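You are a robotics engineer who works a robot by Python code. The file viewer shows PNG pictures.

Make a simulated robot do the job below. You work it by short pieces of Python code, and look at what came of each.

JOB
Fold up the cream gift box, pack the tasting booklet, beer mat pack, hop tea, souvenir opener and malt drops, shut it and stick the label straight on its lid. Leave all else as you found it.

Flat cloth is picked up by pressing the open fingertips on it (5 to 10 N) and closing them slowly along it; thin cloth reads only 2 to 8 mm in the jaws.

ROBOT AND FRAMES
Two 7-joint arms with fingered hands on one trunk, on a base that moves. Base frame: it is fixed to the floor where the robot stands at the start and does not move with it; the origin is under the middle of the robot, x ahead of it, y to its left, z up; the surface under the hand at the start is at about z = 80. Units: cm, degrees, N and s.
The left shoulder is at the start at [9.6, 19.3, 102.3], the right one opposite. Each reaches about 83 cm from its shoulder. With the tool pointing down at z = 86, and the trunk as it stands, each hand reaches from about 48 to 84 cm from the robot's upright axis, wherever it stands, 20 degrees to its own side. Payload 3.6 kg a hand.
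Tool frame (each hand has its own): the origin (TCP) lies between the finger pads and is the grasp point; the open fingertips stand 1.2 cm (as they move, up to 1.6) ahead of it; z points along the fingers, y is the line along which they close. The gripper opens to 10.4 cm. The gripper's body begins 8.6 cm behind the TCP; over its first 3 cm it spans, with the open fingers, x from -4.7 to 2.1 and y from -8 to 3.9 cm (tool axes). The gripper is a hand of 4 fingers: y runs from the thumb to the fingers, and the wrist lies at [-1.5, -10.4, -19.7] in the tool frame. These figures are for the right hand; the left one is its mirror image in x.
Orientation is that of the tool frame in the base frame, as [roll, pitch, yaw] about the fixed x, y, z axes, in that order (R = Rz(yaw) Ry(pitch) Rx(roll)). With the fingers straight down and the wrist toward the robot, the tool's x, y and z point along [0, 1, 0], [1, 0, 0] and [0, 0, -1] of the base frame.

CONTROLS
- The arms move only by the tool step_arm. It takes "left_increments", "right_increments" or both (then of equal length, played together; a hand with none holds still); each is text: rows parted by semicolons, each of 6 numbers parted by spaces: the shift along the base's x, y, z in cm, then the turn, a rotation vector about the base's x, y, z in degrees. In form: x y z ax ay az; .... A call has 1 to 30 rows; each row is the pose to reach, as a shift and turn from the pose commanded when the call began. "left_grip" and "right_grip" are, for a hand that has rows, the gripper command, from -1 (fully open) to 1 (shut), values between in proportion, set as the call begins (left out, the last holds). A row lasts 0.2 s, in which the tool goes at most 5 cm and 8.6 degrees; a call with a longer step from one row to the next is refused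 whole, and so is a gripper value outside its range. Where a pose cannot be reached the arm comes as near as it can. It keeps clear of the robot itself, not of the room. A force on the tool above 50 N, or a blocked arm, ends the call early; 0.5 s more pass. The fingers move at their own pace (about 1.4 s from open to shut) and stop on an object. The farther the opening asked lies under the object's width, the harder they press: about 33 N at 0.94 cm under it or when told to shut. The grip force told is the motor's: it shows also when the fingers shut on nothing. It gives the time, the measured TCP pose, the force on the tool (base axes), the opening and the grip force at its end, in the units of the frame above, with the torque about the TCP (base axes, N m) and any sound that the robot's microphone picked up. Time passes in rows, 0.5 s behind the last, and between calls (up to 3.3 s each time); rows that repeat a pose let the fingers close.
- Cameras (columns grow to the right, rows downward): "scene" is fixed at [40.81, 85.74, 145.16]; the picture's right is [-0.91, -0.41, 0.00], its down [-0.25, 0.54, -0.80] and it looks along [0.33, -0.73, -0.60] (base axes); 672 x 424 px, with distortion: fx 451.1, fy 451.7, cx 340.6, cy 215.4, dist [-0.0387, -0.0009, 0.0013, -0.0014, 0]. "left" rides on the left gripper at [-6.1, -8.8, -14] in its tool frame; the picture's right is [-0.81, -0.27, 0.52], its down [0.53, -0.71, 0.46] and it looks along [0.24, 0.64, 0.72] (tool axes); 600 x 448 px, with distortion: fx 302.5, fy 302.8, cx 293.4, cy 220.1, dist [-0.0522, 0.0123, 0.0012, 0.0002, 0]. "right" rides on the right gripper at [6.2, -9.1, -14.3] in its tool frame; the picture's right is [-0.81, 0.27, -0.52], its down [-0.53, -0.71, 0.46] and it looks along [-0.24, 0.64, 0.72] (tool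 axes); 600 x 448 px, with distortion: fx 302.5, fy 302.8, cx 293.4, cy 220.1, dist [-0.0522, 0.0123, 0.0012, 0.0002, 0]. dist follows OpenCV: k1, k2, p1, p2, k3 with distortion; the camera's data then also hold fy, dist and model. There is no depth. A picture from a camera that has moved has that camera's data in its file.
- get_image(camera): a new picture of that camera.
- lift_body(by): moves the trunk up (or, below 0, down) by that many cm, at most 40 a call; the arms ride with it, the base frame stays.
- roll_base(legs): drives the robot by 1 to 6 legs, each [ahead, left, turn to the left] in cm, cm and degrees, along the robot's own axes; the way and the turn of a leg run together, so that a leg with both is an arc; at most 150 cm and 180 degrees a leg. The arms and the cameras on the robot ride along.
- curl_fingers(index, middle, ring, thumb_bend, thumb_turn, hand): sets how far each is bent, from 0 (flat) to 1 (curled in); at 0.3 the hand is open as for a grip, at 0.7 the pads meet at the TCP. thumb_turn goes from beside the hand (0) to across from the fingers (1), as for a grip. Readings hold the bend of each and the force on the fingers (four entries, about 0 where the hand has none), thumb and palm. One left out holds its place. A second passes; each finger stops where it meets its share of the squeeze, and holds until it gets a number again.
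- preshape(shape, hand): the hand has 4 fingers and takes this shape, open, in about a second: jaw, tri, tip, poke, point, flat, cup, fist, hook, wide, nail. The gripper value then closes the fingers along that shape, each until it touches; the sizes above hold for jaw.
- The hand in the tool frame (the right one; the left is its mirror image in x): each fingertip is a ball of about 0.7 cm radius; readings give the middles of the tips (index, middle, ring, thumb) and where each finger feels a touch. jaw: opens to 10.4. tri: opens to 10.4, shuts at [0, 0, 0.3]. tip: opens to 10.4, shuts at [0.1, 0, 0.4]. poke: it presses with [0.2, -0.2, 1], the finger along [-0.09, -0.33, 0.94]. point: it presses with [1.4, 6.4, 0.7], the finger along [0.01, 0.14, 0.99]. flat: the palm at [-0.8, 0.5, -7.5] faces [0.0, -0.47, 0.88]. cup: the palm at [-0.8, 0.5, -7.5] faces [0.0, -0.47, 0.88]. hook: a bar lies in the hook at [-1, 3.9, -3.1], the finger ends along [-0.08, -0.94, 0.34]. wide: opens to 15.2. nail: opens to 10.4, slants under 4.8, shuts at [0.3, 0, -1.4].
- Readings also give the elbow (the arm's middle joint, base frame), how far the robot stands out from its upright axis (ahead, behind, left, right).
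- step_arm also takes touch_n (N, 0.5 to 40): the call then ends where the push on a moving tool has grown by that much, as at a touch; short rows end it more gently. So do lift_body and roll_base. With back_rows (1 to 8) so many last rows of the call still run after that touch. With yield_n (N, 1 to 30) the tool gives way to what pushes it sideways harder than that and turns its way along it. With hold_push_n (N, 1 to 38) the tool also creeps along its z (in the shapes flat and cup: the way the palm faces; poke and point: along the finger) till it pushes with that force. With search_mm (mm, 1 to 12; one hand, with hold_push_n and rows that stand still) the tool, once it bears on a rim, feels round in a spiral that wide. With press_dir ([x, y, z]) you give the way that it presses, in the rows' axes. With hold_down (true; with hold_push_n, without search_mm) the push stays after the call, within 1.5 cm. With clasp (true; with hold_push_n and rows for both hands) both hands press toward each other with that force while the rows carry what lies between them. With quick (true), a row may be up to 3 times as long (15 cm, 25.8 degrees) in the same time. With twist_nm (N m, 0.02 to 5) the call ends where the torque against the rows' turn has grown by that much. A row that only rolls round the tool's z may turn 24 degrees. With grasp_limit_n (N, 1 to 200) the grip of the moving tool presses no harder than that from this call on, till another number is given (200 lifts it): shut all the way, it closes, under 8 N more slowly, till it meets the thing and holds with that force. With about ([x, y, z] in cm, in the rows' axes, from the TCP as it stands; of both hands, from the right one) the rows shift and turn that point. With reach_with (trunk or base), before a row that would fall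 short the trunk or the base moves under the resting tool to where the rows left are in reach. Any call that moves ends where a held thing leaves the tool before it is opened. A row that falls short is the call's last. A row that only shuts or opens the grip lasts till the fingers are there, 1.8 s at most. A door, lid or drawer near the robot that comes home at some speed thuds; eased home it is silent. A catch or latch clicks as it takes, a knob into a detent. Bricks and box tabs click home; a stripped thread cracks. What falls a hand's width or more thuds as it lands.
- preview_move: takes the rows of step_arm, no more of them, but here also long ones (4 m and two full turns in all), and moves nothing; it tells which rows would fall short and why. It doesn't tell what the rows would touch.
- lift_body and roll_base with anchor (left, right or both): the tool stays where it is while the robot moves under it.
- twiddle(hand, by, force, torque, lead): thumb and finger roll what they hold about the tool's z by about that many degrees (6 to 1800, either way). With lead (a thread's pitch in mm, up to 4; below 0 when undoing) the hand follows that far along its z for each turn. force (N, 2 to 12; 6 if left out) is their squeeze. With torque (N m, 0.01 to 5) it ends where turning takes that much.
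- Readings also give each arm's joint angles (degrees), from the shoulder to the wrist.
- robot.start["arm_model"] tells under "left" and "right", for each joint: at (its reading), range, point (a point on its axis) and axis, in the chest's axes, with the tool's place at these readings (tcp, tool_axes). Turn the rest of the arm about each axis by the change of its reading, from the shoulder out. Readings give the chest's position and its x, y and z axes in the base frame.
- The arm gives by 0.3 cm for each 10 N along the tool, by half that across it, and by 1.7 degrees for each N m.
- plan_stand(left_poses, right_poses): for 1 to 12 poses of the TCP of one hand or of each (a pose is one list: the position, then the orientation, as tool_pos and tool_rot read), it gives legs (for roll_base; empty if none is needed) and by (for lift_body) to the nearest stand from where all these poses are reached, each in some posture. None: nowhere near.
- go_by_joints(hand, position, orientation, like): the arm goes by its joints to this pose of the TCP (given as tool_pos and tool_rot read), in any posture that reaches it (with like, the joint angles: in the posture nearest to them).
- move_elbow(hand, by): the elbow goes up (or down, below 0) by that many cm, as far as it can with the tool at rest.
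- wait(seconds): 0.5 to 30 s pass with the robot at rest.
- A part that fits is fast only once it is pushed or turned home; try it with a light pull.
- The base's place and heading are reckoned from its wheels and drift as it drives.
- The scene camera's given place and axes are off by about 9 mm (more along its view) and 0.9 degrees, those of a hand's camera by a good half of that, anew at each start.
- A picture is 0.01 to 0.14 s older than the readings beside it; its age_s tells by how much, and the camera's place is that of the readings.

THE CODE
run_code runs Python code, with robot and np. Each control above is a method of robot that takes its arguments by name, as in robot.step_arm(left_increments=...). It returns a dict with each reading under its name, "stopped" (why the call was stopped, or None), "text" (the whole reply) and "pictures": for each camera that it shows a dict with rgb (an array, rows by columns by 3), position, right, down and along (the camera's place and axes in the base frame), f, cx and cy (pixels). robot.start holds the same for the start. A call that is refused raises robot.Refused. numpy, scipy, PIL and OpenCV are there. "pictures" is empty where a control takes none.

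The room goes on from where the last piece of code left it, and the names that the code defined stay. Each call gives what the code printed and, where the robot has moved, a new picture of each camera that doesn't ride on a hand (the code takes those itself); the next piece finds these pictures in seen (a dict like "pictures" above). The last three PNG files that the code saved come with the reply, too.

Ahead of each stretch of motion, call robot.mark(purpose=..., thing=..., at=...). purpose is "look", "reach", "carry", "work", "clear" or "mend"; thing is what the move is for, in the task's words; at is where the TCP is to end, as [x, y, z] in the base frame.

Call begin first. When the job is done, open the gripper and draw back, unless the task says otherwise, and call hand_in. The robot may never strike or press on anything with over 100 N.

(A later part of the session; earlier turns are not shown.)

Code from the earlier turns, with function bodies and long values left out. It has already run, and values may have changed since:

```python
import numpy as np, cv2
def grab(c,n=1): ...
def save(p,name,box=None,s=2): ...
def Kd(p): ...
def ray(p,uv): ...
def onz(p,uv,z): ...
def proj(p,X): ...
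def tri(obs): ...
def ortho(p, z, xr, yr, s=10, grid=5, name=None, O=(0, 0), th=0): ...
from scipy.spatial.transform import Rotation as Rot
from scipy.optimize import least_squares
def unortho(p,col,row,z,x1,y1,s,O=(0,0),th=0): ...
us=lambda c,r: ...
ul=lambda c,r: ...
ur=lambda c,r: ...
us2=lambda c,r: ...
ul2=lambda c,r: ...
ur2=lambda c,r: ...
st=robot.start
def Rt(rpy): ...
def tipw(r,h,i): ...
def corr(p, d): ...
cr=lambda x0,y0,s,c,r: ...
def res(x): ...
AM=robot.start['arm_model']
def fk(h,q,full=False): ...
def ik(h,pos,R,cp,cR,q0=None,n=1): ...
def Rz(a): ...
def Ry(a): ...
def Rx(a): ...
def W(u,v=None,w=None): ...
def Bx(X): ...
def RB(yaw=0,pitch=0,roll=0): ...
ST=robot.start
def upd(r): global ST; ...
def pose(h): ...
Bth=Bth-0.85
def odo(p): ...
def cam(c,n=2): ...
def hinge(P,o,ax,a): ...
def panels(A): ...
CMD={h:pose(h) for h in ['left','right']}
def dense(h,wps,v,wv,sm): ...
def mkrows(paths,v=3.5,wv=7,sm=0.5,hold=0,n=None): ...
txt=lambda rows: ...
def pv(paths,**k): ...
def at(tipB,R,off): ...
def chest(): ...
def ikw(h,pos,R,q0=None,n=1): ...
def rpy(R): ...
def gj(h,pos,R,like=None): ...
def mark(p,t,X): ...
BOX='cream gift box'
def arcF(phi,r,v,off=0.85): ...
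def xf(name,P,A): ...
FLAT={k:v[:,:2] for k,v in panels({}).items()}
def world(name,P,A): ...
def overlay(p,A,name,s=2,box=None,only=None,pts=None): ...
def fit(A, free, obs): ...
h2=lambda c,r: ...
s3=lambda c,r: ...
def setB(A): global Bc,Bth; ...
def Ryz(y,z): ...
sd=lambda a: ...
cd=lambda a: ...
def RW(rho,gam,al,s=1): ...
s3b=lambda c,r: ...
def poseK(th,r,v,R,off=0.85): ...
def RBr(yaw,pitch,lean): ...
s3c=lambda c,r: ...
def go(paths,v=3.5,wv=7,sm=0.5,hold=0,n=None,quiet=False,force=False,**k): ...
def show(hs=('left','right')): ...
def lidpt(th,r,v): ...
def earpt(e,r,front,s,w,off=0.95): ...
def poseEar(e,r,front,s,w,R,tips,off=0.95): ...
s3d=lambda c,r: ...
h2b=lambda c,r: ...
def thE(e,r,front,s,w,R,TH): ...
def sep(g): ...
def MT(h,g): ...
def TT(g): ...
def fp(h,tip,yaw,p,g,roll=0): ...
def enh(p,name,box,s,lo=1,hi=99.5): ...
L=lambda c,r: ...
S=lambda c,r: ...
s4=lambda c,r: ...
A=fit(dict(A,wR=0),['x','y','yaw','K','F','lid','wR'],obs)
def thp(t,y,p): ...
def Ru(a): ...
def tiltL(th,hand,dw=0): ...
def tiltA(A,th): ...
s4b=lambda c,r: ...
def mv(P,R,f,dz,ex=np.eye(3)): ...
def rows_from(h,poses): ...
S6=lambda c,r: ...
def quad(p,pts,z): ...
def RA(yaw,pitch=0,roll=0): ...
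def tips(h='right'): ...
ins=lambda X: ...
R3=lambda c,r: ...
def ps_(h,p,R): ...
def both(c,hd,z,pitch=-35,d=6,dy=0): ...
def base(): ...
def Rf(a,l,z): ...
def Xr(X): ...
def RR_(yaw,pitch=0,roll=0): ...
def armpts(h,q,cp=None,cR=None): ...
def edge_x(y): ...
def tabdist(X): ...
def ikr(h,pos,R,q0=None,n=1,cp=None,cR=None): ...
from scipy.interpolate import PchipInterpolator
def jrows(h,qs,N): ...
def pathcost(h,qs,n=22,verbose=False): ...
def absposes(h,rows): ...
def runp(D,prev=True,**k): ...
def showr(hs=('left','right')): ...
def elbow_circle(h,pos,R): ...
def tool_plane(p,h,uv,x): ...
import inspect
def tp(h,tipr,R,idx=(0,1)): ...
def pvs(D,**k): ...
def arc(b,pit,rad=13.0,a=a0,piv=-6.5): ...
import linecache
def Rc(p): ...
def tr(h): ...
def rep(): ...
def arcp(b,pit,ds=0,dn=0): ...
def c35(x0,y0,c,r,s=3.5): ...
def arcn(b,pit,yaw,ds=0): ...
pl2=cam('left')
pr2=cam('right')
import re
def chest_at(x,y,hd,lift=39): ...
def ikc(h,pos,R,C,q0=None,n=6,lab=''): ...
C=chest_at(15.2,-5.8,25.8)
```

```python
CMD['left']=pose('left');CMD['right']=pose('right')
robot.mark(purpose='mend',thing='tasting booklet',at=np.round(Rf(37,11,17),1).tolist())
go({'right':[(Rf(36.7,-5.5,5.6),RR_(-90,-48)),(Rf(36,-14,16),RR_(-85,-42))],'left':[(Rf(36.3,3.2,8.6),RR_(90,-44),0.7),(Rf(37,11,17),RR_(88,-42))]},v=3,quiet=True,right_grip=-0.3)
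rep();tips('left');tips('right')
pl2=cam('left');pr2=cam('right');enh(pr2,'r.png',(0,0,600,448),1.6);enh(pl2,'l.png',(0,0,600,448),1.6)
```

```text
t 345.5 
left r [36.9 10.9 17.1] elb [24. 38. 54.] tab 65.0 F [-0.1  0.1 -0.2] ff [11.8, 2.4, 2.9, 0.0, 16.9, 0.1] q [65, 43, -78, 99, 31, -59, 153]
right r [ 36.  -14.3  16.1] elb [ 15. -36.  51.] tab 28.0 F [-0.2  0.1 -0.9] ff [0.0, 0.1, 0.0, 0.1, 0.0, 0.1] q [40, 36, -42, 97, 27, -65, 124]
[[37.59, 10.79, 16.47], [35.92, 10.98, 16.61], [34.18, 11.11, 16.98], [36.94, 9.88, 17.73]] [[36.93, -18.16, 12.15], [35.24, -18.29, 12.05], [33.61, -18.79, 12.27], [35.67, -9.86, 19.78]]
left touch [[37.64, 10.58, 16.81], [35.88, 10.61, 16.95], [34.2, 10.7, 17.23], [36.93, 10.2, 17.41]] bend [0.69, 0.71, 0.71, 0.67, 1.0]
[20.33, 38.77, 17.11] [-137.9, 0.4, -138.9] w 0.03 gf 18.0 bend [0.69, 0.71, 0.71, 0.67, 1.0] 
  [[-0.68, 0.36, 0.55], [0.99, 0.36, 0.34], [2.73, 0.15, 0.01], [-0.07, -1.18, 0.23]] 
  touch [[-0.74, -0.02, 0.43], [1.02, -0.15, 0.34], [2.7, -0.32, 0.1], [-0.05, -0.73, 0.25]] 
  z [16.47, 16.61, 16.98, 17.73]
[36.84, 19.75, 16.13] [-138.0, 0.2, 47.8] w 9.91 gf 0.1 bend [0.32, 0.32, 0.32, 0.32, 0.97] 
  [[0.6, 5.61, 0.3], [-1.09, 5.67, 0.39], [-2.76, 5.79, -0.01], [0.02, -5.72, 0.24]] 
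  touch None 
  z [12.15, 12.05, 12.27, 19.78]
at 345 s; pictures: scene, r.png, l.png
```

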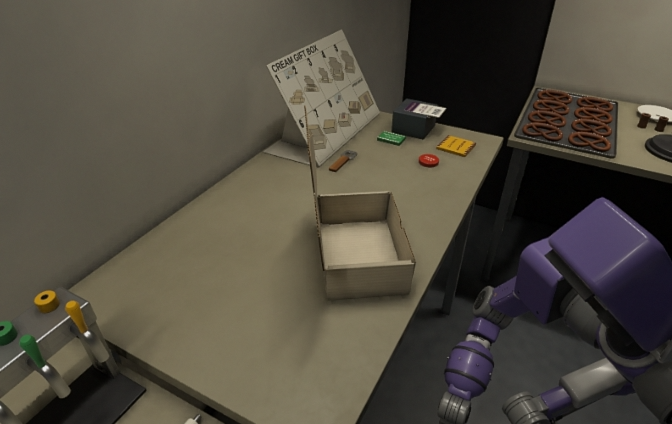

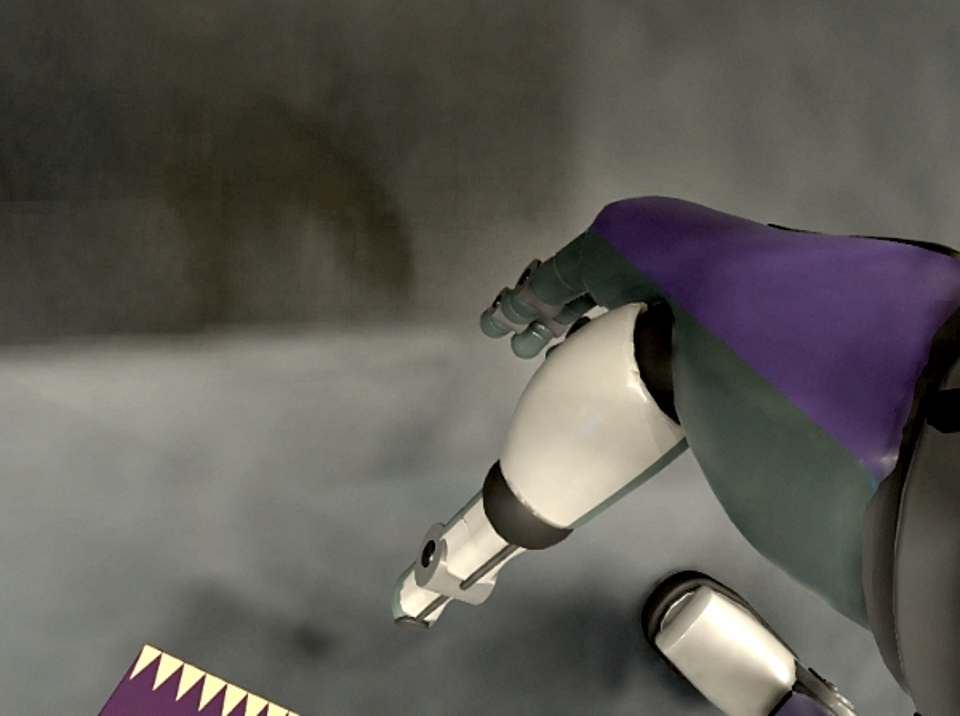

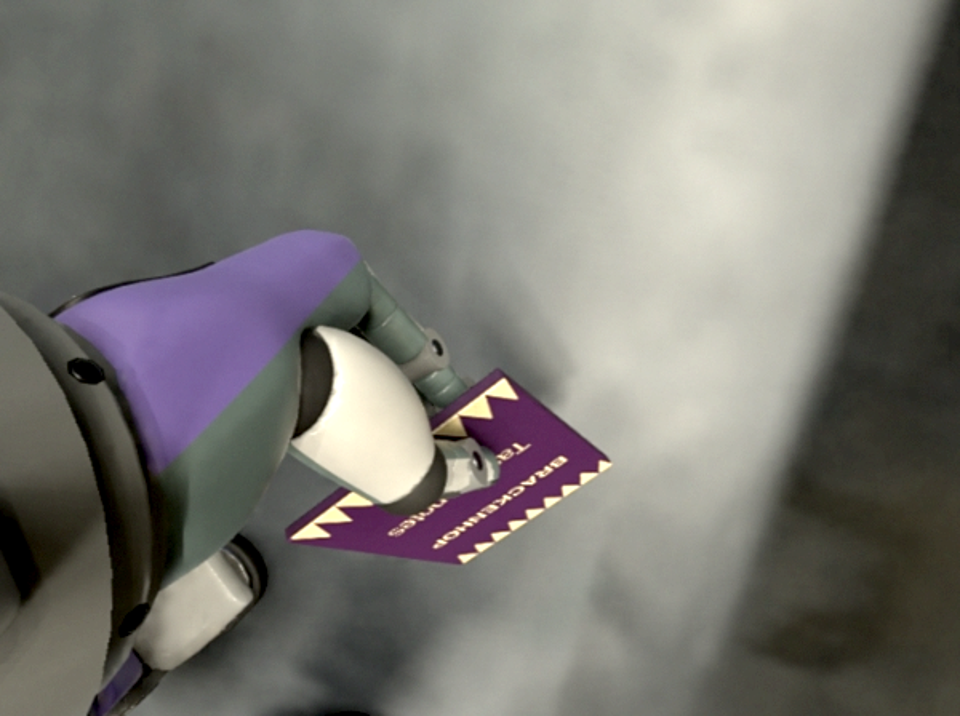

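```python
robot.mark(purpose='mend',thing='tasting booklet',at=np.round(Rf(37,11,56),1).tolist())
upd(robot.lift_body(by=39));CMD['left']=pose('left');CMD['right']=pose('right');rep();print(ST['text'][-330:])
pl2=cam('left');enh(pl2,'l.png',(0,0,600,448),1.6)
```

```text
t 350.8 
left r [37.  10.9 56.1] elb [11. 30. 86.] tab 64.0 F [-0.8  0.3 -0.7] ff [12.7, 1.9, 3.0, 0.0, 17.2, 0.0] q [33, 23, -36, 87, 26, -75, 118]
right r [ 36.  -13.9  55.1] elb [  8. -27.  85.] tab 25.0 F [-0.6 -0.3 -0.3] ff [0.1, 0.0, 0.0, 0.1, 0.0, 0.1] q [26, 15, -17, 86, 18, -77, 100]
[[37.56, 10.89, 55.52], [35.9, 11.05, 55.61], [34.27, 11.11, 55.94], [36.94, 9.9, 56.59]] [[36.97, -17.81, 51.1], [35.28, -17.93, 50.98], [33.65, -18.43, 51.19], [35.66, -9.51, 58.72]]
left touch [[37.53, 10.57, 55.71], [35.97, 10.62, 56.02], [34.3, 10.77, 56.22], [37.0, 10.22, 56.35]] bend [0.7, 0.71, 0.71, 0.67, 1.0]
, 100.0]
right_elbow: [25.05, -8.33, 85.22]
trunk travel left (down, up): [-39.0, 14.6]
robot x, y, heading: [0.77, 5.62, 43.0]
stands out: [45.0, 26.1, 37.6, 33.0]
chest position: [4.7, 9.34, 116.53]
chest axes: [[0.6392, 0.5966, -0.4853], [-0.6823, 0.7311, 0.0001], [0.3548, 0.3311, 0.8744]]
stops so far: 3, the hardest at 56 N
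at 351 s; pictures: scene, l.png
```

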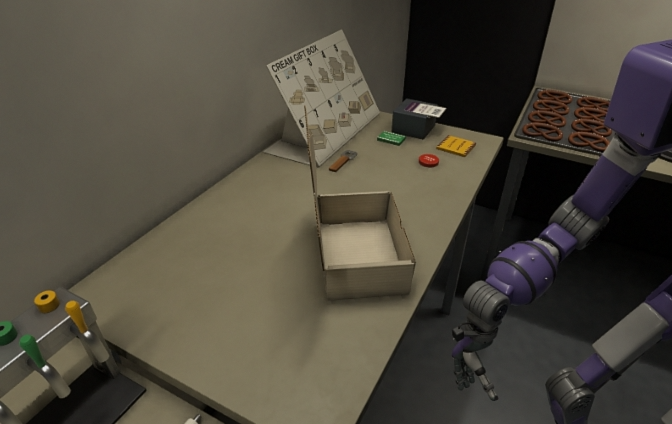

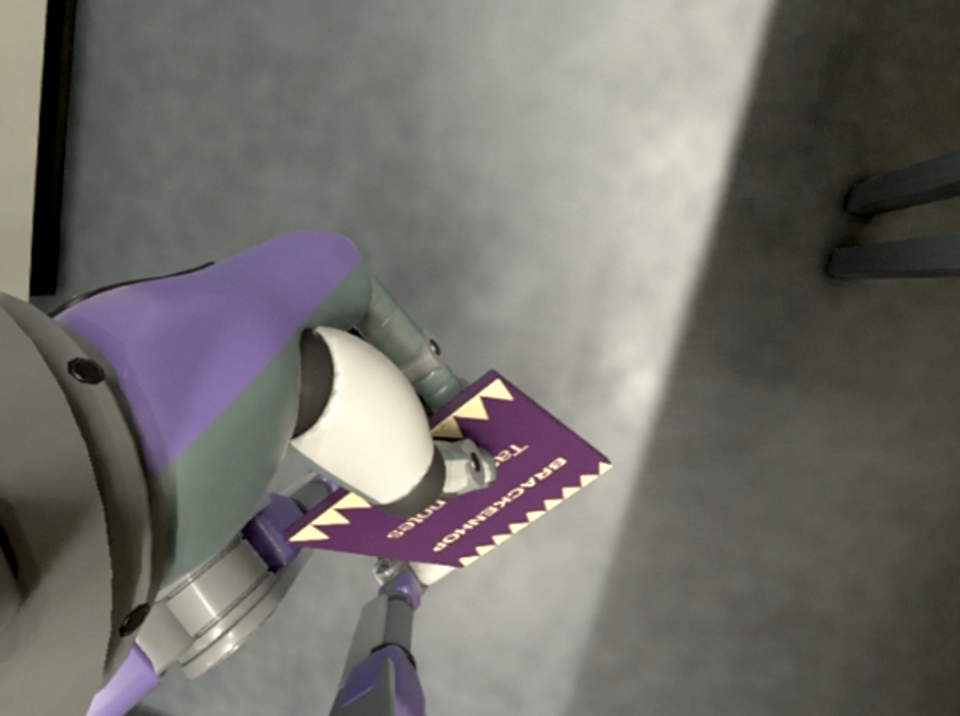

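```python
from scipy.optimize import minimize
cp0,cR0=chest();o_,h_=base()
cl=Xr(cp0);tilt=np.degrees(np.arcsin(-cR0[2,0]))
def chest_at(x,y,hd): return np.array([x,y,0])+Rz(hd)@cl,Rz(hd)@Ry(tilt)
C=chest_at(15.2,-5.8,25.8)
qLt=ikc('left',W(-5,-1,23),RB(90,-35),C,q0=np.array([125,15,-90,80,95,-90,148.]),n=1)
for q0 in ([60,70,-30,120,60,-80,60],[40,90,10,115,90,-65,45],[80,40,-50,120,60,-100,70]):
    qRt=ikc('right',[57,-36,97],RA(-5,5),C,q0=np.array(q0,float),n=1)
print(pathcost('left',[qLt],verbose=True),pathcost('right',[qRt],verbose=True))
def optmid(h,qt,tries=4):
    q0=np.array(ST[h+'_joint angles']);lo,hi=np.array(AM[h]['range']).T;best=None;rng=np.random.default_rng(1)
    for k in range(tries):
        x0=np.clip((q0+qt)/2+rng.normal(0,20,7)*(k>0),lo+8,hi-8)
        s=minimize(lambda x:pathcost(h,[x,qt],n=16),x0,method='Powell',bounds=list(zip(lo+8,hi-8)),options={'maxfev':500,'xtol':1,'ftol':.01})
        if best is None or s.fun<best.fun: best=s
    pathcost(h,[best.x,qt],verbose=True);return best.x
import time;t0=time.time()
mR=optmid('right',qRt,2);print(mR.round(0),time.time()-t0)
```

```text
left q [137.  15. -98.  85. 107. -90. 159.] err 0.01 mg 13 elb [ 37.  32. 125.] wr [ 60.  15. 125.]
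 right q [112. 141. -86. 144.  69. -51.  42.] err 1.31 mg 0 elb [ 19. -49. 119.] wr [ 46. -38. 116.]
 right q [112. 141. -86. 144.  69. -51.  42.] err 1.31 mg 0 elb [ 19. -49. 119.] wr [ 46. -38. 116.]
 right q [-27.  38.  82. 144.  66. -83.  28.] err 1.3 mg 0 elb [ 22. -47. 102.] wr [ 46. -38. 116.]
11.8 70.6 [51. 26. 10.]
13.8 101.3 [25.  5.  0.]
85.4957033054475 118.17310189265478
17.3 8.8 [16.  7.  8.]
[  48.   52.   -9.  135.   81. -106.   99.] 3.265571117401123
at 351 s; pictures: none, as the robot has not moved
```

```python
def ev(st_):
    C=chest_at(*st_);print(st_)
    out=[]
    for lab,h,pos,R,q0 in [('Lab','left',W(-1,-1,22),RB(90,-35),[125,15,-90,80,95,-90,148]),('Lin','left',W(0,3,3),RB(90,-30),[110,15,-90,60,85,-80,148]),
      ('mat','right',[57.9,-41.9,81],RA(-9),[60,80,-30,115,60,-80,60]),('matup','right',[61,-35,94],RA(0),[80,80,-40,120,60,-80,60]),
      ('abv','right',W(0,-3,14),RB(0),[110,30,-70,80,80,-70,60]),('in','right',W(0,5,2),RB(0),[100,20,-70,60,80,-60,60]),
      ('opn','right',[86.5,-19,81],RA(0),[90,40,-60,60,80,-60,60]),('tea','right',[78,-38,81],RA(-20),[80,60,-50,70,80,-60,60])]:
        q,e,mg=ik(h,pos,R,C[0],C[1],np.array(q0,float),1);out.append(f'{lab}:{q.round(0).astype(int).tolist()} e{e:.1f} m{mg:.0f}')
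    print('\n'.join(out))
for s_ in [(11.3,-6.1,10),(10,-6,16)]: ev(s_)
```

```text
(11.3, -6.1, 10)
Lab:[134, 31, -99, 80, 102, -93, 154] e0.0 m18
Lin:[108, 33, -91, 78, 79, -87, 152] e0.0 m20
mat:[49, 98, -57, 121, 29, -38, 83] e0.0 m23
matup:[47, 99, -27, 128, 60, -54, 58] e0.0 m16
abv:[112, 10, -84, 82, 51, -74, 59] e0.0 m33
in:[96, -5, -84, 67, 34, -68, 62] e0.0 m18
opn:[91, 28, -59, 52, 41, -56, 34] e0.0 m50
tea:[80, 59, -59, 80, 41, -60, 57] e0.0 m55
(10, -6, 16)
Lab:[133, 18, -98, 68, 102, -94, 148] e0.0 m21
Lin:[108, 20, -91, 66, 79, -87, 146] e0.0 m26
mat:[57, 104, -71, 120, 25, -33, 91] e0.0 m24
matup:[73, 105, -55, 128, 61, -50, 57] e0.0 m16
abv:[111, 18, -83, 86, 51, -75, 60] e0.0 m40
in:[96, 4, -82, 71, 33, -69, 63] e0.0 m27
opn:[88, 36, -56, 55, 42, -55, 35] e0.0 m53
tea:[74, 66, -55, 80, 44, -57, 58] e0.0 m58
at 351 s; pictures: none, as the robot has not moved
```

```python
C=chest_at(10,-6,16)
qLt=ikc('left',W(-6,-1,22),RB(90,-38),C,q0=np.array([125,15,-90,80,95,-90,148.]),n=1)
qRt=ikc('right',[58,-36,95],RA(-5,8),C,q0=np.array([57,100,-55,125,55,-50,60.]),n=1)
def optmid2(h,qt,tries=3,seed=None):
    q0=np.array(ST[h+'_joint angles']);lo,hi=np.array(AM[h]['range']).T;best=None;rng=np.random.default_rng(2)
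    for k in range(tries):
        x0=np.r_[np.clip((2*q0+qt)/3+rng.normal(0,15,7)*(k>0),lo+10,hi-10),np.clip((q0+2*qt)/3+rng.normal(0,15,7)*(k>0),lo+10,hi-10)]
        s=minimize(lambda x:pathcost(h,[x[:7],x[7:],qt],n=18),x0,method='Powell',bounds=list(zip(np.r_[lo+10,lo+10],np.r_[hi-10,hi-10])),options={'maxfev':1200,'xtol':1,'ftol':.005})
        if best is None or s.fun<best.fun: best=s
    pathcost(h,[best.x[:7],best.x[7:],qt],verbose=True);return [best.x[:7],best.x[7:],qt]
QR=optmid2('right',qRt);print(np.round(QR))
pathcost('left',[qLt],verbose=True)
rowsR=jrows('right',QR,22);rowsL=jrows('left',[qLt],22)
t=robot.preview_move(left_increments=txt(rowsL),right_increments=txt(rowsR))['text'];print(t[:700])
```

```text
left q [134.  26. -97.  85. 104. -90. 159.] err 0.01 mg 13 elb [ 36.  33. 123.] wr [ 59.  15. 124.]
 right q [ 84. 114. -70. 139.  44. -48.  72.] err 0.01 mg 5 elb [ 23. -53. 122.] wr [ 45. -36. 113.]
19.6 3.3 [17. 11. 10.]
[[ 87.  33. -60. 105.  35. -84.  95.]
 [ 64.  69. -44. 118.  35. -45.  94.]
 [ 84. 114. -70. 139.  44. -48.  72.]]
11.4 20.8 [53. 27. 12.]
right need 19.7 tab elb/wr/tcp [17. 11. 10.] tcp [[36.0, -14.0, 55.0], [53.0, -3.0, 74.0], [58.0, -2.0, 86.0], [59.0, -6.0, 90.0], [59.0, -12.0, 90.0], [58.0, -19.0, 91.0], [54.0, -27.0, 94.0], [48.0, -35.0, 95.0]]
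left need 11.4 tab elb/wr/tcp [53. 27. 12.] tcp [[37.0, 11.0, 56.0], [43.0, 6.0, 62.0], [47.0, 3.0, 68.0], [50.0, 0.0, 74.0], [53.0, -1.0, 80.0], [54.0, -1.0, 85.0], [55.0, -0.0, 91.0], [55.0, 1.0, 96.0]]
every row is in reach
left fingertips at the last pose, as now bent (base frame): [[39.0, 46.2, 101.4], [38.0, 45.0, 101.5], [37.0, 43.7, 101.8], [39.6, 45.1, 102.4]]
right fingertips at the last pose, as now bent (base frame): [[62.1, 3.3, 95.6], [62.9, 1.8, 95.6], [63.4, 0.2, 96.0], [51.9, -1.4, 94.2]]
at 351 s; pictures: scene
```

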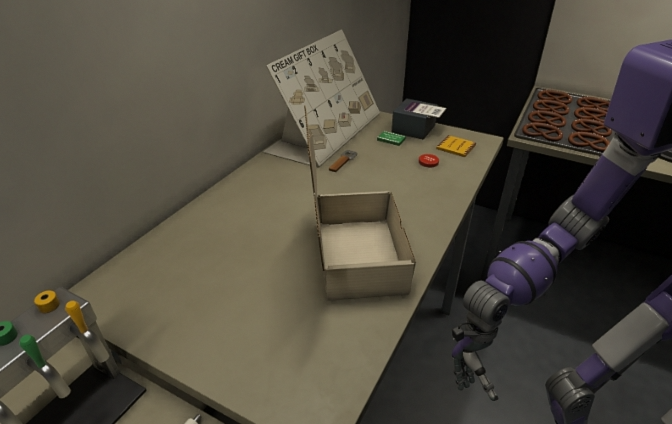

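```python
C0=chest()
qLt=ikc('left',Rf(51,19,102),RR_(100,-38),C0,q0=np.array([125,40,-90,90,95,-90,150.]),n=1)
qRt=ikc('right',Rf(50,-16,97),RR_(5,12),C0,q0=np.array([95,70,-60,125,60,-80,70.]),n=1)
def pathcost(h,qs,n=22,verbose=False):
    qs=np.array([ST[h+'_joint angles']]+list(qs),float);d=np.r_[0,np.cumsum(np.linalg.norm(np.diff(qs,axis=0),axis=1)+1e-3)];Q=PchipInterpolator(d/d[-1],qs)(np.linspace(0,1,n))
    F=[fk(h,q,True) for q in Q];P=np.array([np.vstack([x[2],x[0]]) for x in F])@cR0.T+cp0;Rs=Rot.from_matrix(np.array([x[1] for x in F]))
    c=np.maximum(np.linalg.norm(np.diff(P[:,7],axis=0),axis=1)/4.8,np.degrees((Rs[1:]*Rs[:-1].inv()).magnitude())/8.3).sum()
    td=tabdist(P[1:,[3,5,7]]);pen=np.maximum(0,np.array([14,13,12])-td).sum()
    Pr=(P-o_)@Rz(h_);Cc=(P-cp0)@cR0
    for k,rad in ((3,21),(5,23),(7,23)):
        pen+=np.maximum(0,rad-np.hypot(Cc[:,k,0]+2,Cc[:,k,1]))[1:].sum()
    pen+=0.5*(np.maximum(0,13-Pr[3:,[5,7],1]).sum() if h=='left' else np.maximum(0,Pr[:,[5,7],1]+9).sum())
    if verbose: print(round(c,1),round(pen,1),td.min(0).round(0))
    return c+0.02*d[-1]+pen
QR=[optmid('right',qRt,3),qRt];QL=[optmid('left',qLt,2),qLt];print(np.round(QR),np.round(QL))
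rowsR=jrows('right',QR,17);rowsL=jrows('left',QL,17)
t=robot.preview_move(left_increments=txt(rowsL),right_increments=txt(rowsR))['text'];print(t[:700])
```

```text
left q [133.  52. -93. 101. 100. -95. 149.] err 0.0 mg 20 elb [ -8.  56. 121.] wr [ 21.  55. 124.]
 right q [102.  61. -74. 134.  39. -77.  70.] err 0.01 mg 10 elb [ 49. -11. 111.] wr [ 40.  16. 114.]
14.0 0.6 [18. 12. 12.]
10.2 0.4 [64. 37. 30.]
[[  9.  34. -17. 131.  29. -78.  90.]
 [102.  61. -74. 134.  39. -77.  70.]] [[ 65.  45. -60.  98.  64. -85. 129.]
 [133.  52. -93. 101. 100. -95. 149.]]
right need 14.0 tab elb/wr/tcp [18. 11. 12.] tcp [[36.0, -14.0, 55.0], [33.0, -13.0, 62.0], [31.0, -11.0, 70.0], [30.0, -12.0, 72.0], [31.0, -12.0, 74.0], [34.0, -12.0, 76.0], [38.0, -12.0, 81.0], [44.0, -13.0, 87.0]]
left need 10.2 tab elb/wr/tcp [64. 37. 30.] tcp [[37.0, 11.0, 56.0], [39.0, 12.0, 60.0], [40.0, 14.0, 64.0], [41.0, 15.0, 69.0], [43.0, 15.0, 74.0], [45.0, 16.0, 80.0], [48.0, 17.0, 86.0], [50.0, 18.0, 94.0]]
every row is in reach
left fingertips at the last pose, as now bent (base frame): [[25.4, 54.8, 101.6], [24.3, 53.5, 101.7], [23.4, 52.3, 102.0], [25.9, 53.7, 102.6]]
right fingertips at the last pose, as now bent (base frame): [[51.5, 32.5, 98.0], [52.8, 31.4, 98.0], [54.1, 30.2, 98.4], [44.5, 23.9, 95.8]]
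at 351 s; pictures: scene
```

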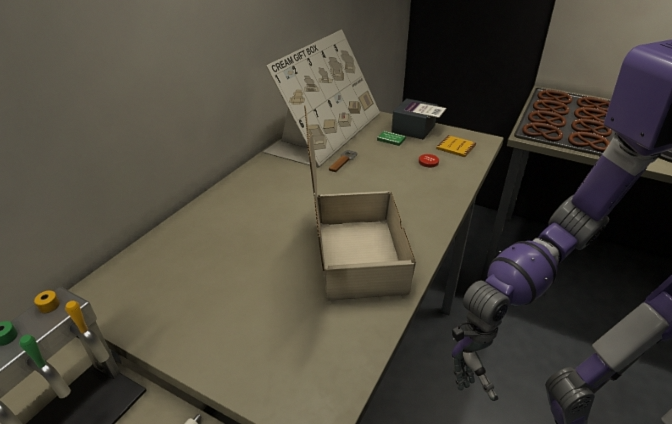

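```python
for uv in [(56,293),(76,3),(30,293),(848,205),(830,262)]:
    print(uv,onz(pl2,(uv[0]/1.6,uv[1]/1.6),0)[0].round(0),onz(pl2,(uv[0]/1.6,uv[1]/1.6),76)[0].round(0))
print(pl2['position'])
ps=cam('scene')
for uv in [(0,440-17),(73,281),(100,345),(200,423),(0,330)]: print(uv,onz(ps,uv,80)[0].round(0))
enh(pl2,'l.png',(0,0,200,300),3,0,100)
```

```text
(56, 293) [-72.  33.   0.] [26. 46. 76.]
(76, 3) [-68.  85.   0.] [26. 44. 76.]
(30, 293) [-79.  32.   0.] [26. 46. 76.]
(848, 205) [59. 61.  0.] [22. 45. 76.]
(830, 262) [58. 53.  0.] [22. 45. 76.]
[23.35341913 45.24517416 73.89021368]
(0, 423) [103.  73.  80.]
(73, 281) [117.  47.  80.]
(100, 345) [100.  56.  80.]
(200, 423) [75. 61. 80.]
(0, 330) [119.  61.  80.]
at 351 s; pictures: l.png
```

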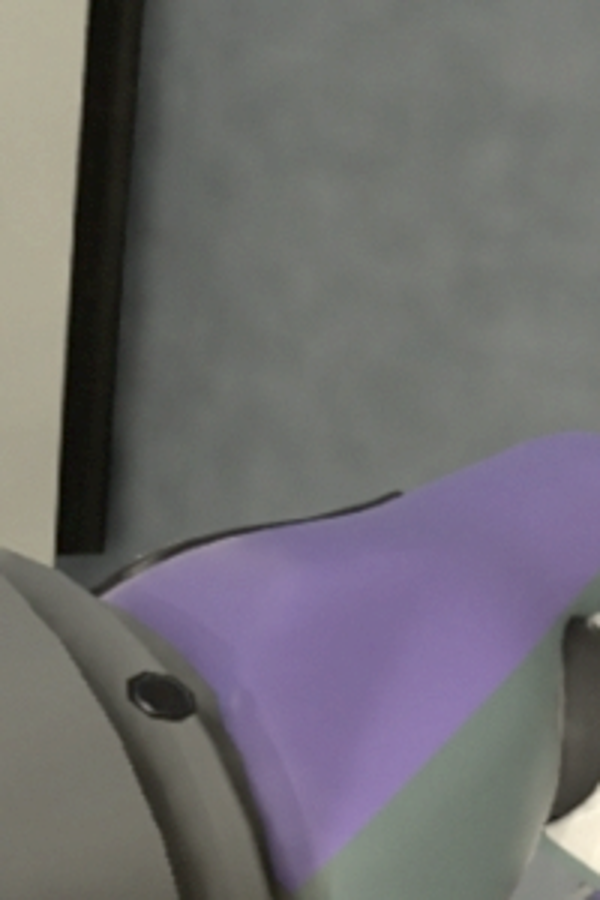

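```python
robot.mark(purpose='carry',thing='tasting booklet',at=np.round(Rf(51,19,102),1).tolist())
rowsR=jrows('right',QR,18);rowsL=jrows('left',QL,18)
upd(robot.step_arm(left_increments=txt(rowsL),right_increments=txt(rowsR)));CMD['left']=pose('left');CMD['right']=pose('right');rep()
assert not ST['stopped'] and ST['right_tool_pos'][2]>94 and ST['left_tool_pos'][2]>99 and ST['right_elbow'][2]>95
def leg_to(x,y,hd):
    o,h=base();d=hd-h;D=(np.array([x,y,0])-o)@Rz(h+d/2);k=np.radians(d/2)/np.sin(np.radians(d/2)) if abs(d)>.01 else 1
    return [float(D[0]*k),float(D[1]*k),float(d)]
print(leg_to(10,-6,16))
o,h=np.array([10,-6,0]),16
robot.mark(purpose='carry',thing='tasting booklet',at=np.round(o+Rz(h)@np.array([51,19,102]),1).tolist())
upd(robot.roll_base(legs=[leg_to(10,-6,16)]));CMD['left']=pose('left');CMD['right']=pose('right');show();print(ST['text'][-330:])
pl2=cam('left');pr2=cam('right');ps=cam('scene');save(pr2,'r.png',None,1.6);save(pl2,'l.png',None,1.6)
```

```text
right need 14.0 tab elb/wr/tcp [18. 11. 12.] tcp [[36.0, -14.0, 55.0], [33.0, -13.0, 62.0], [31.0, -11.0, 70.0], [30.0, -12.0, 72.0], [31.0, -12.0, 74.0], [34.0, -12.0, 76.0], [38.0, -12.0, 81.0], [44.0, -13.0, 87.0]]
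left need 10.2 tab elb/wr/tcp [64. 37. 30.] tcp [[37.0, 11.0, 56.0], [39.0, 12.0, 60.0], [40.0, 14.0, 64.0], [41.0, 15.0, 69.0], [43.0, 15.0, 74.0], [45.0, 16.0, 80.0], [48.0, 17.0, 86.0], [50.0, 18.0, 94.0]]
t 354.9 
left r [ 51.1  19.1 102.2] elb [ 28.  42. 116.] tab 71.0 F [ 0.  -0.3 -0.7] ff [11.7, 1.3, 2.9, 0.1, 15.7, 0.0] q [117, 51, -72, 101, 93, -105, 149]
right r [ 49.9 -16.1  97. ] elb [ 23. -39.  97.] tab 18.0 F [0.  0.6 0.2] ff [0.0, 0.1, 0.0, 0.1, 0.0, 0.1] q [64, 41, -28, 134, 30, -96, 43]
[[51.63, 19.2, 101.56], [49.95, 19.0, 101.73], [48.26, 18.69, 102.08], [51.22, 18.02, 102.63]] [[55.42, -15.04, 97.89], [55.64, -16.71, 97.82], [55.82, -18.37, 98.24], [44.41, -16.59, 95.62]]
left touch [[51.82, 18.82, 101.84], [50.13, 18.58, 102.08], [48.44, 18.37, 102.31], [51.14, 18.39, 102.47]] bend [0.69, 0.71, 0.71, 0.67, 1.0]
[2.332947655797366, -14.795118746115586, -27.0]
t 357.2  
left B [-7.29 15.21 22.29] F [ 0.  -0.1 -1.1] w 0.03 ff [11.7, 1.3, 2.9, 0.0, 15.7, 0.0] q [117, 51, -72, 101, 93, -105, 150]
   tips [[-6.7, 15.3, 21.7], [-8.4, 15.3, 21.9], [-10.1, 15.3, 22.2], [-7.3, 14.2, 22.7]]
right B [-14.43 -19.21  17.17] F [-0.8  0.6 -0.5] w 9.9 ff [0.1, 0.1, 0.0, 0.0, 0.1, 0.1] q [64, 41, -28, 134, 30, -96, 43]
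   tips [[-8.8, -19.1, 18.0], [-8.9, -20.8, 18.0], [-9.0, -22.4, 18.4], [-20.0, -18.7, 15.8]]
2]
right_elbow: [42.91, -36.94, 97.63]
trunk travel left (down, up): [-39.2, 14.4]
robot x, y, heading: [10.27, -5.76, 16.1]
stands out: [58.9, 26.0, 49.1, 46.2]
chest position: [15.19, -4.59, 116.82]
chest axes: [[0.8413, 0.2439, -0.4825], [-0.2783, 0.9605, 0.0004], [0.4635, 0.1339, 0.8759]]
stops so far: 3, the hardest at 56 N
at 357 s; pictures: scene, r.png, l.png
```

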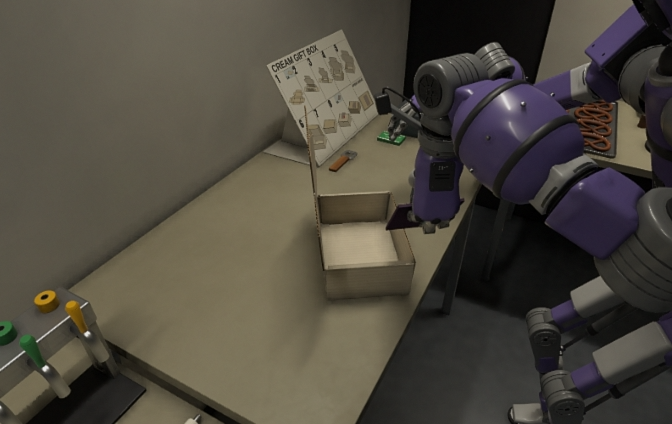

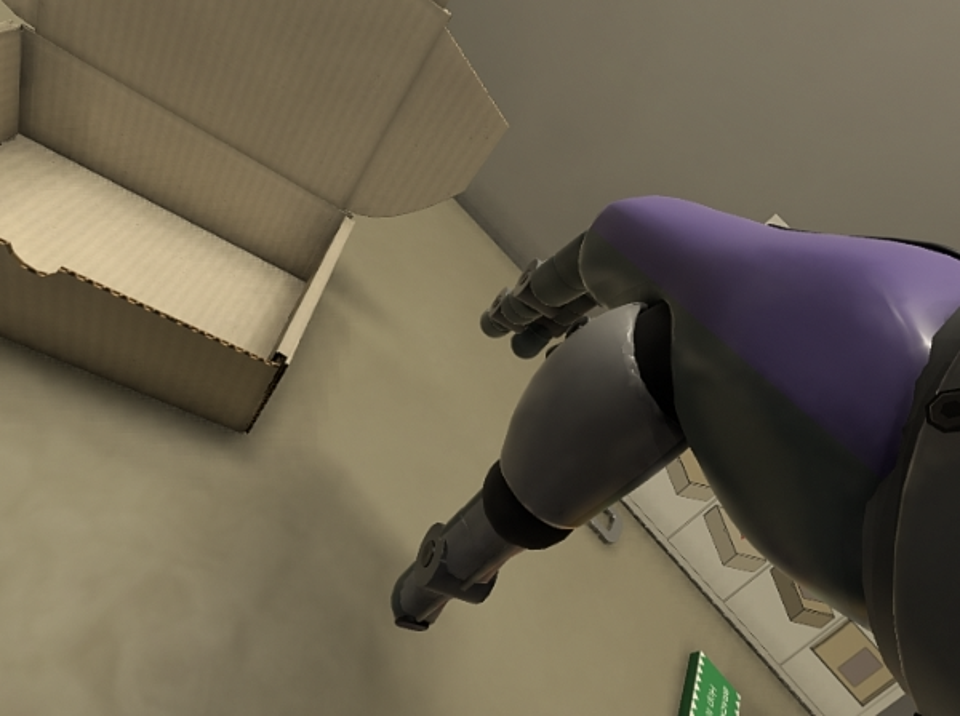

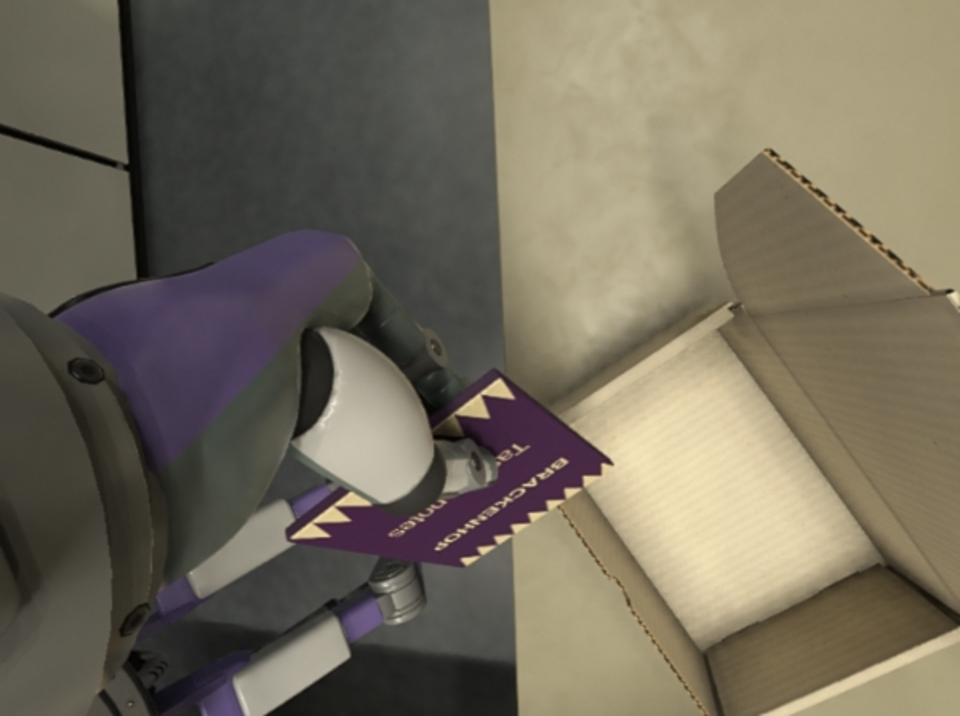

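```python
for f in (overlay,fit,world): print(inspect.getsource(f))
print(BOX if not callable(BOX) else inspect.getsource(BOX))
overlay(pl2,A,'l.png',1.6);overlay(pr2,A,'r.png',1.6)
```

```text
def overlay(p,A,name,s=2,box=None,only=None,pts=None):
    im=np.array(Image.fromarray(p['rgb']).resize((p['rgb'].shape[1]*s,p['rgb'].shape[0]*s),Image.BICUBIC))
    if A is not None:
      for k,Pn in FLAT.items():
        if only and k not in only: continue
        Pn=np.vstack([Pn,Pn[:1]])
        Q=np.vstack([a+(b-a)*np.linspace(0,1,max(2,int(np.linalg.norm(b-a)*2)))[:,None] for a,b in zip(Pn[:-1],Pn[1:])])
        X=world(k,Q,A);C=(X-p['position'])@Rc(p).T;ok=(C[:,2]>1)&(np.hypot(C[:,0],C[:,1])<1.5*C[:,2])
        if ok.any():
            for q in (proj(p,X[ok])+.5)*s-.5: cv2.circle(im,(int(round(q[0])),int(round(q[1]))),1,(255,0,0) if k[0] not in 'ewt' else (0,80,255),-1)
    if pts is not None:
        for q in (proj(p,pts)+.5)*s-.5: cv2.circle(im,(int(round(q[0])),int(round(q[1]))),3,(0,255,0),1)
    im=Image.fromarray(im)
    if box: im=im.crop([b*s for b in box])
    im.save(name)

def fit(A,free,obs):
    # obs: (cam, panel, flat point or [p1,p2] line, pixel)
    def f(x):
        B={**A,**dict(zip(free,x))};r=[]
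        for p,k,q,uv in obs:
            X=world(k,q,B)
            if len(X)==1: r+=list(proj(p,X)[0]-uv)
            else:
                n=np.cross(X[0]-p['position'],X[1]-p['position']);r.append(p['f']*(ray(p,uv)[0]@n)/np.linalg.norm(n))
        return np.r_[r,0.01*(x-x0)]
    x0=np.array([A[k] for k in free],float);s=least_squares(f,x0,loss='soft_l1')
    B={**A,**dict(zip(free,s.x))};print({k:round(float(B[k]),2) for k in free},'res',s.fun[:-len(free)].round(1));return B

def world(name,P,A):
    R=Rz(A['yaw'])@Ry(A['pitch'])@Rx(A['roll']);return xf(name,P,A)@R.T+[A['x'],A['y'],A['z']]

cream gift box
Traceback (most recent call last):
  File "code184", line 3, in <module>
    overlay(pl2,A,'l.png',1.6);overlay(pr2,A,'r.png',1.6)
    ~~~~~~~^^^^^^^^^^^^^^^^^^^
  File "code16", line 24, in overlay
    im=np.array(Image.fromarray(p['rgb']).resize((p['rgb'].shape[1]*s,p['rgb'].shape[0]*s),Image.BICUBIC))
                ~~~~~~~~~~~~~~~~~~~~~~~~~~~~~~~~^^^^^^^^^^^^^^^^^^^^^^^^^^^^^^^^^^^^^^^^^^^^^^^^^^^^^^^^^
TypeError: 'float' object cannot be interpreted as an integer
at 357 s; pictures: none, as the robot has not moved
```

```python
print({k:v.round(2).tolist() for k,v in FLAT.items()})
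overlay(pl2,A,'l.png',3,(320,80,600,448),only=['base','F','K','lid','wL','wR','tuck','sL','sR']);overlay(pr2,A,'r.png',3,(0,0,340,290),only=['base','F','K','lid','wL','wR','tuck','sL','sR'])
```

```text
{'base': [[-7.95, -11.95], [-7.95, 11.95], [7.95, 11.95], [7.95, -11.95]], 'F': [[-7.95, -11.8], [-7.95, 11.8], [-15.8, 11.8], [-15.8, 1.0], [-14.8, 0.0], [-15.8, -1.0], [-15.8, -11.8]], 'K': [[7.95, -11.8], [7.95, 11.8], [15.8, 11.8], [15.8, -11.8]], 'lid': [[15.8, -11.1], [15.8, 11.1], [31.25, 11.1], [31.25, -11.1]], 'tuck': [[31.25, -10.55], [31.25, 10.55], [36.6, 10.55], [38.0, 10.0], [38.6, 8.6], [38.6, -8.6], [38.0, -10.0], [36.6, -10.55]], 'wL': [[15.9, 11.1], [16.5, 13.2], [18.0, 15.0], [22.6, 17.95], [28.2, 17.95], [30.5, 11.1]], 'eKL': [[8.15, 11.8], [8.15, 19.33], [14.0, 19.33], [15.2, 17.0], [15.5, 11.8]], 'eFL': [[-8.25, 11.8], [-8.25, 19.33], [-14.1, 19.33], [-15.3, 17.0], [-15.6, 11.8]], 'sL': [[-8.05, 11.95], [-8.05, 20.0], [8.05, 20.0], [8.05, 11.95]], 'aL': [[-7.65, 20.0], [-7.65, 20.7], [7.65, 20.7], [7.65, 20.0]], 'bL': [[-7.6, 20.7], [-7.35, 28.35], [7.35, 28.35], [7.6, 20.7]], 'wR': [[15.9, -11.1], [16.5, -13.2], [18.0, -15.0], [22.6, -17.95], [28.2, -17.95], [30.5, -11.1]], 'eKR': [[8.15, -11.8], [8.15, -19.33], [14.0, -19.33], [15.2, -17.0], [15.5, -11.8]], 'eFR': [[-8.25, -11.8], [-8.25, -19.33], [-14.1, -19.33], [-15.3, -17.0], [-15.6, -11.8]], 'sR': [[-8.05, -11.95], [-8.05, -20.0], [8.05, -20.0], [8.05, -11.95]], 'aR': [[-7.65, -20.0], [-7.65, -20.7], [7.65, -20.7], [7.65, -20.0]], 'bR': [[-7.6, -20.7], [-7.35, -28.35], [7.35, -28.35], [7.6, -20.7]]}
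at 357 s; pictures: l.png, r.png
```

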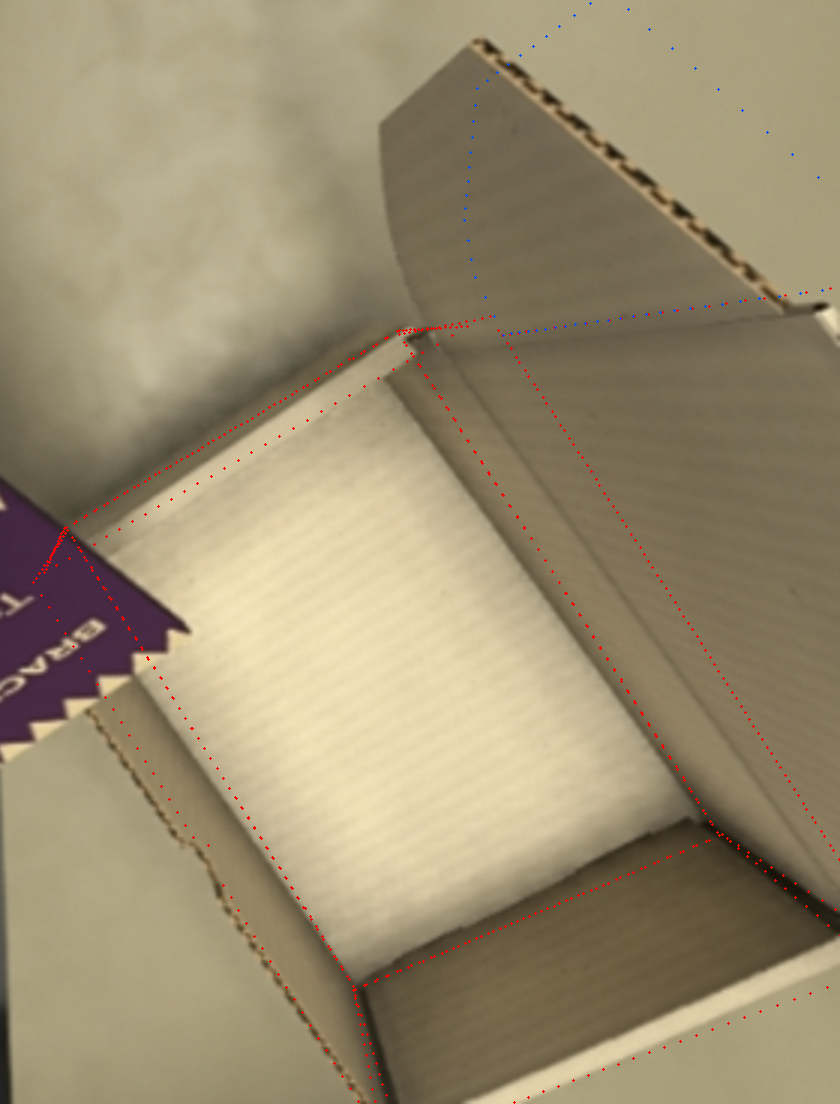

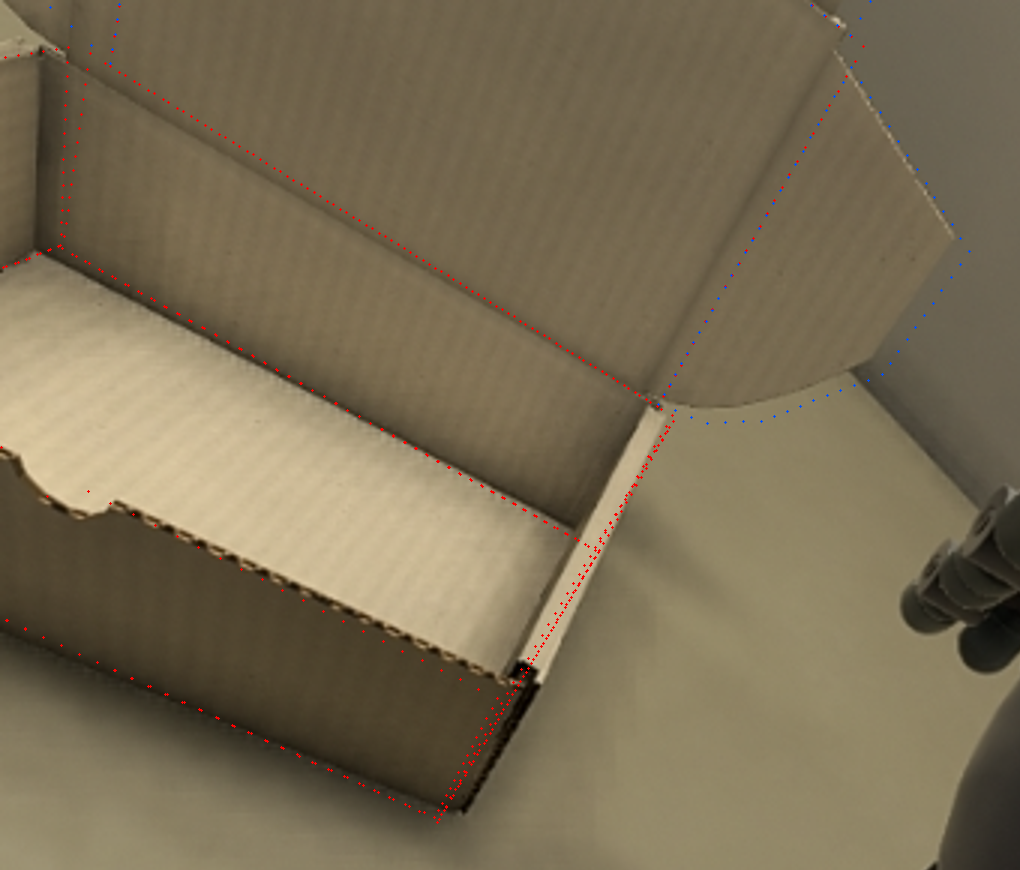

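```python
def c3(x0,y0,c,r,s=3): return np.array((x0+(c+.5)/s-0.5,y0+(r+.5)/s-0.5))
def linres(p,X0,X1,uv):
    n=np.cross(X0-p['position'],X1-p['position']);return p['f']*(ray(p,uv)[0]@n)/np.linalg.norm(n)
def boxfit(obs,x0=None):
    # obs: (cam, kind, pixel)
    def lines(x):
        uk,uf=x[4],x[5]
        return {'fk':((7.8,-9,.3),(7.8,9,.3)),'ff':((-7.8,-9,.3),(-7.8,9,.3)),'fr':((-7,-11.15,.3),(7,-11.15,.3)),'fl':((-7,11.15,.3),(7,11.15,.3)),
         'cr':((uk,-9,8.0),(uk,9,8.0)),'tli':((-7,11.15,8.3),(7,11.15,8.3)),'tri':((-7,-11.15,8.3),(7,-11.15,8.3)),'tro':((-7,-12.05,8.3),(7,-12.05,8.3)),'tlo':((-7,12.05,8.3),(7,12.05,8.3)),
         'tf':((uf,-9,8),(uf,9,8)),'bf':((-8.1,-9,.15),(-8.1,9,.15))}
    def f(x):
        L=lines(x);R=Rz(x[2]);o=np.array([x[0],x[1],x[3]])
        return np.r_[[linres(p,o+R@L[k][0],o+R@L[k][1],uv) for p,k,uv in obs],(x[3]-79.9)*3,(x[4]-8.1)*.3,(x[5]+8.3)*.3]
    s=least_squares(f,[A['x'],A['y'],A['yaw'],79.9,8.2,-8.3],loss='soft_l1');print(s.x.round(2),s.fun.round(1));return s.x
oL=[(pl2,k,c3(320,80,*uv)) for k,uvs in {'fk':[(390,378),(695,818)],'ff':[(138,680),(355,985)],'fr':[(400,965),(690,820)],'cr':[(440,345),(800,870)],'tli':[(110,556),(415,358)],'tri':[(465,1103),(838,935)],'tf':[(92,712),(365,1100)]}.items() for uv in uvs]
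oR=[(pr2,k,c3(0,0,*uv)) for k,uvs in {'fk':[(40,250),(578,528)],'cr':[(70,62),(650,400)],'tf':[(120,505),(515,682)],'bf':[(0,620),(440,812)],'tro':[(668,418),(543,680)],'tri':[(648,408),(517,660)],'fl':[(0,270),(38,252)]}.items() for uv in uvs]
xl=boxfit(oL);xr=boxfit(oR);xb=boxfit(oL+oR)
# booklet in the left tool frame
pp,RL=pose('left')
cs=[(496,376),(612,464),(464,567),(290,541)]
def fb(x):
    R=Rot.from_rotvec(x[3:]).as_matrix();Q=np.array([[-5.22,0,-6.2],[-5.22,0,6.2],[5.22,0,6.2],[5.22,0,-6.2]])@R.T+x[:3]
    return np.r_[(proj(pl2,pp+Q@RL.T)-(np.array(cs)+.5)/1.6+.5).ravel()],Q
s_=least_squares(lambda x:fb(x)[0],[1.4,-.6,3,0,0,0]);print(s_.x[:3].round(2),np.degrees(s_.x[3:]).round(1),s_.fun.round(1));BK=fb(s_.x)[1];print(BK.round(2))
```

```text
[66.18 16.06 28.69 80.12  8.17 -8.18] [ 0.3 -1.1 -0.3  1.1  2.2  1.1  1.  -1.7 -0.1 -0.6  0.3 -1.  -0.5  0.7
  0.7  0.   0. ]
[66.68 15.71 29.38 80.21  7.97 -8.54] [-0.6  0.1  0.1 -0.1 -0.5  0.5  2.4 -0.8  0.  -0.2  0.4  0.3 -0.4 -0.5
  0.9 -0.  -0.1]
[66.52 15.79 29.35 80.11  8.17 -8.34] [-0.  -2.9 -1.  -0.6 -0.2 -0.4  0.7 -3.6 -4.3 -3.5 -2.2 -2.6  0.2 -0.
  0.2  1.1  0.3  0.2 -0.6  0.4  3.5  0.5  1.2  1.5  1.5  2.  -0.1 -0.2
  0.6  0.  -0. ]
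[ 2.17 -0.35  3.91] [-2.1 -2.3 -6.1] [ 0.   0.2 -0.  -0.3  0.   0.3 -0.1 -0.2]
[[-2.78 -0.04 -2.5 ]
 [-3.26  0.44  9.88]
 [ 7.12 -0.66 10.32]
 [ 7.59 -1.13 -2.06]]
at 357 s; pictures: none, as the robot has not moved
```

```python
A.update(x=66.4,y=15.9,yaw=29.0,F=87.5)
A=fit(A,['K','lid'],[(pl2,'lid',[[31.25,11.1]],c3(320,80,818,310)),(pr2,'lid',[[31.25,-11.1]],c3(0,0,828,28)),(pl2,'K',[[15.8,-9],[15.8,9]],c3(320,80,620,607)),(pr2,'K',[[15.8,-9],[15.8,9]],c3(0,0,360,231))]);setB(A)
print(Bx(world('lid',[[31.25,0]],A)[0]))
Rb=Rot.from_rotvec(s_.x[3:]).as_matrix();edge_t=BK[1:3].mean(0)+Rb[:,1]*0.55
def bkp(u,v,w,be,roll=4):
    b=np.radians(be);a=np.array([0,-np.cos(b),-np.sin(b)]);e=np.array([-1.,0,0]);M=np.c_[e,np.cross(a,e),a]
    R=Rz(Bth)@Ry(-roll)@M@Rb.T;return (W(u,v,w)-R@edge_t,R)
P=[bkp(-2.2,-3,13.5,53),bkp(-1.6,-8.5,10.5,53),bkp(-1.5,-9.4,6,53),bkp(-1.5,-9.6,1.8,53)]
for p,R in P: print(Bx(p).round(1),'cam',Bx(p+R@[-6.1,-8.8,-14]).round(1),'corners',[Bx(p+R@c).round(1).tolist() for c in BK[1:3]])
PR=[(np.array([60,-33,96.]),RA(0,8))]
pv({'left':P,'right':PR})
```

```text
{'K': 88.73, 'lid': -4.01} res [-0.6 -1.2  5.3  1.9 -0.6  2.5]
[ 9.54598964e+00 -2.61150885e-15  2.33728083e+01]
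[-0.4  2.8 21.8] cam [ 4.1  4.1 38.8] corners [[3.0, -3.4, 14.2], [-7.4, -3.4, 13.5]]
[ 0.2 -2.7 18.8] cam [ 4.7 -1.4 35.8] corners [[3.6, -8.9, 11.2], [-6.8, -8.9, 10.5]]
[ 0.3 -3.6 14.3] cam [ 4.8 -2.3 31.3] corners [[3.7, -9.8, 6.7], [-6.7, -9.8, 6.0]]
[ 0.3 -3.8 10.1] cam [ 4.8 -2.5 27.1] corners [[3.7, -10.0, 2.5], [-6.7, -10.0, 1.8]]
{'left': 10, 'right': 10} every row is in reach
left fingertips at the last pose, as now bent (base frame): [[69.1, 13.0, 89.4], [67.4, 12.4, 89.4], [65.8, 11.8, 89.6], [68.8, 11.7, 90.4]]
right fingertips at the last pose, as now bent (base frame): [[65.6, -32.4, 96.5], [65.7, -34.1, 96.5], [65.6, -35.8, 96.9], [54.4, -33.0, 95.1]]
at 357 s; pictures: scene
```

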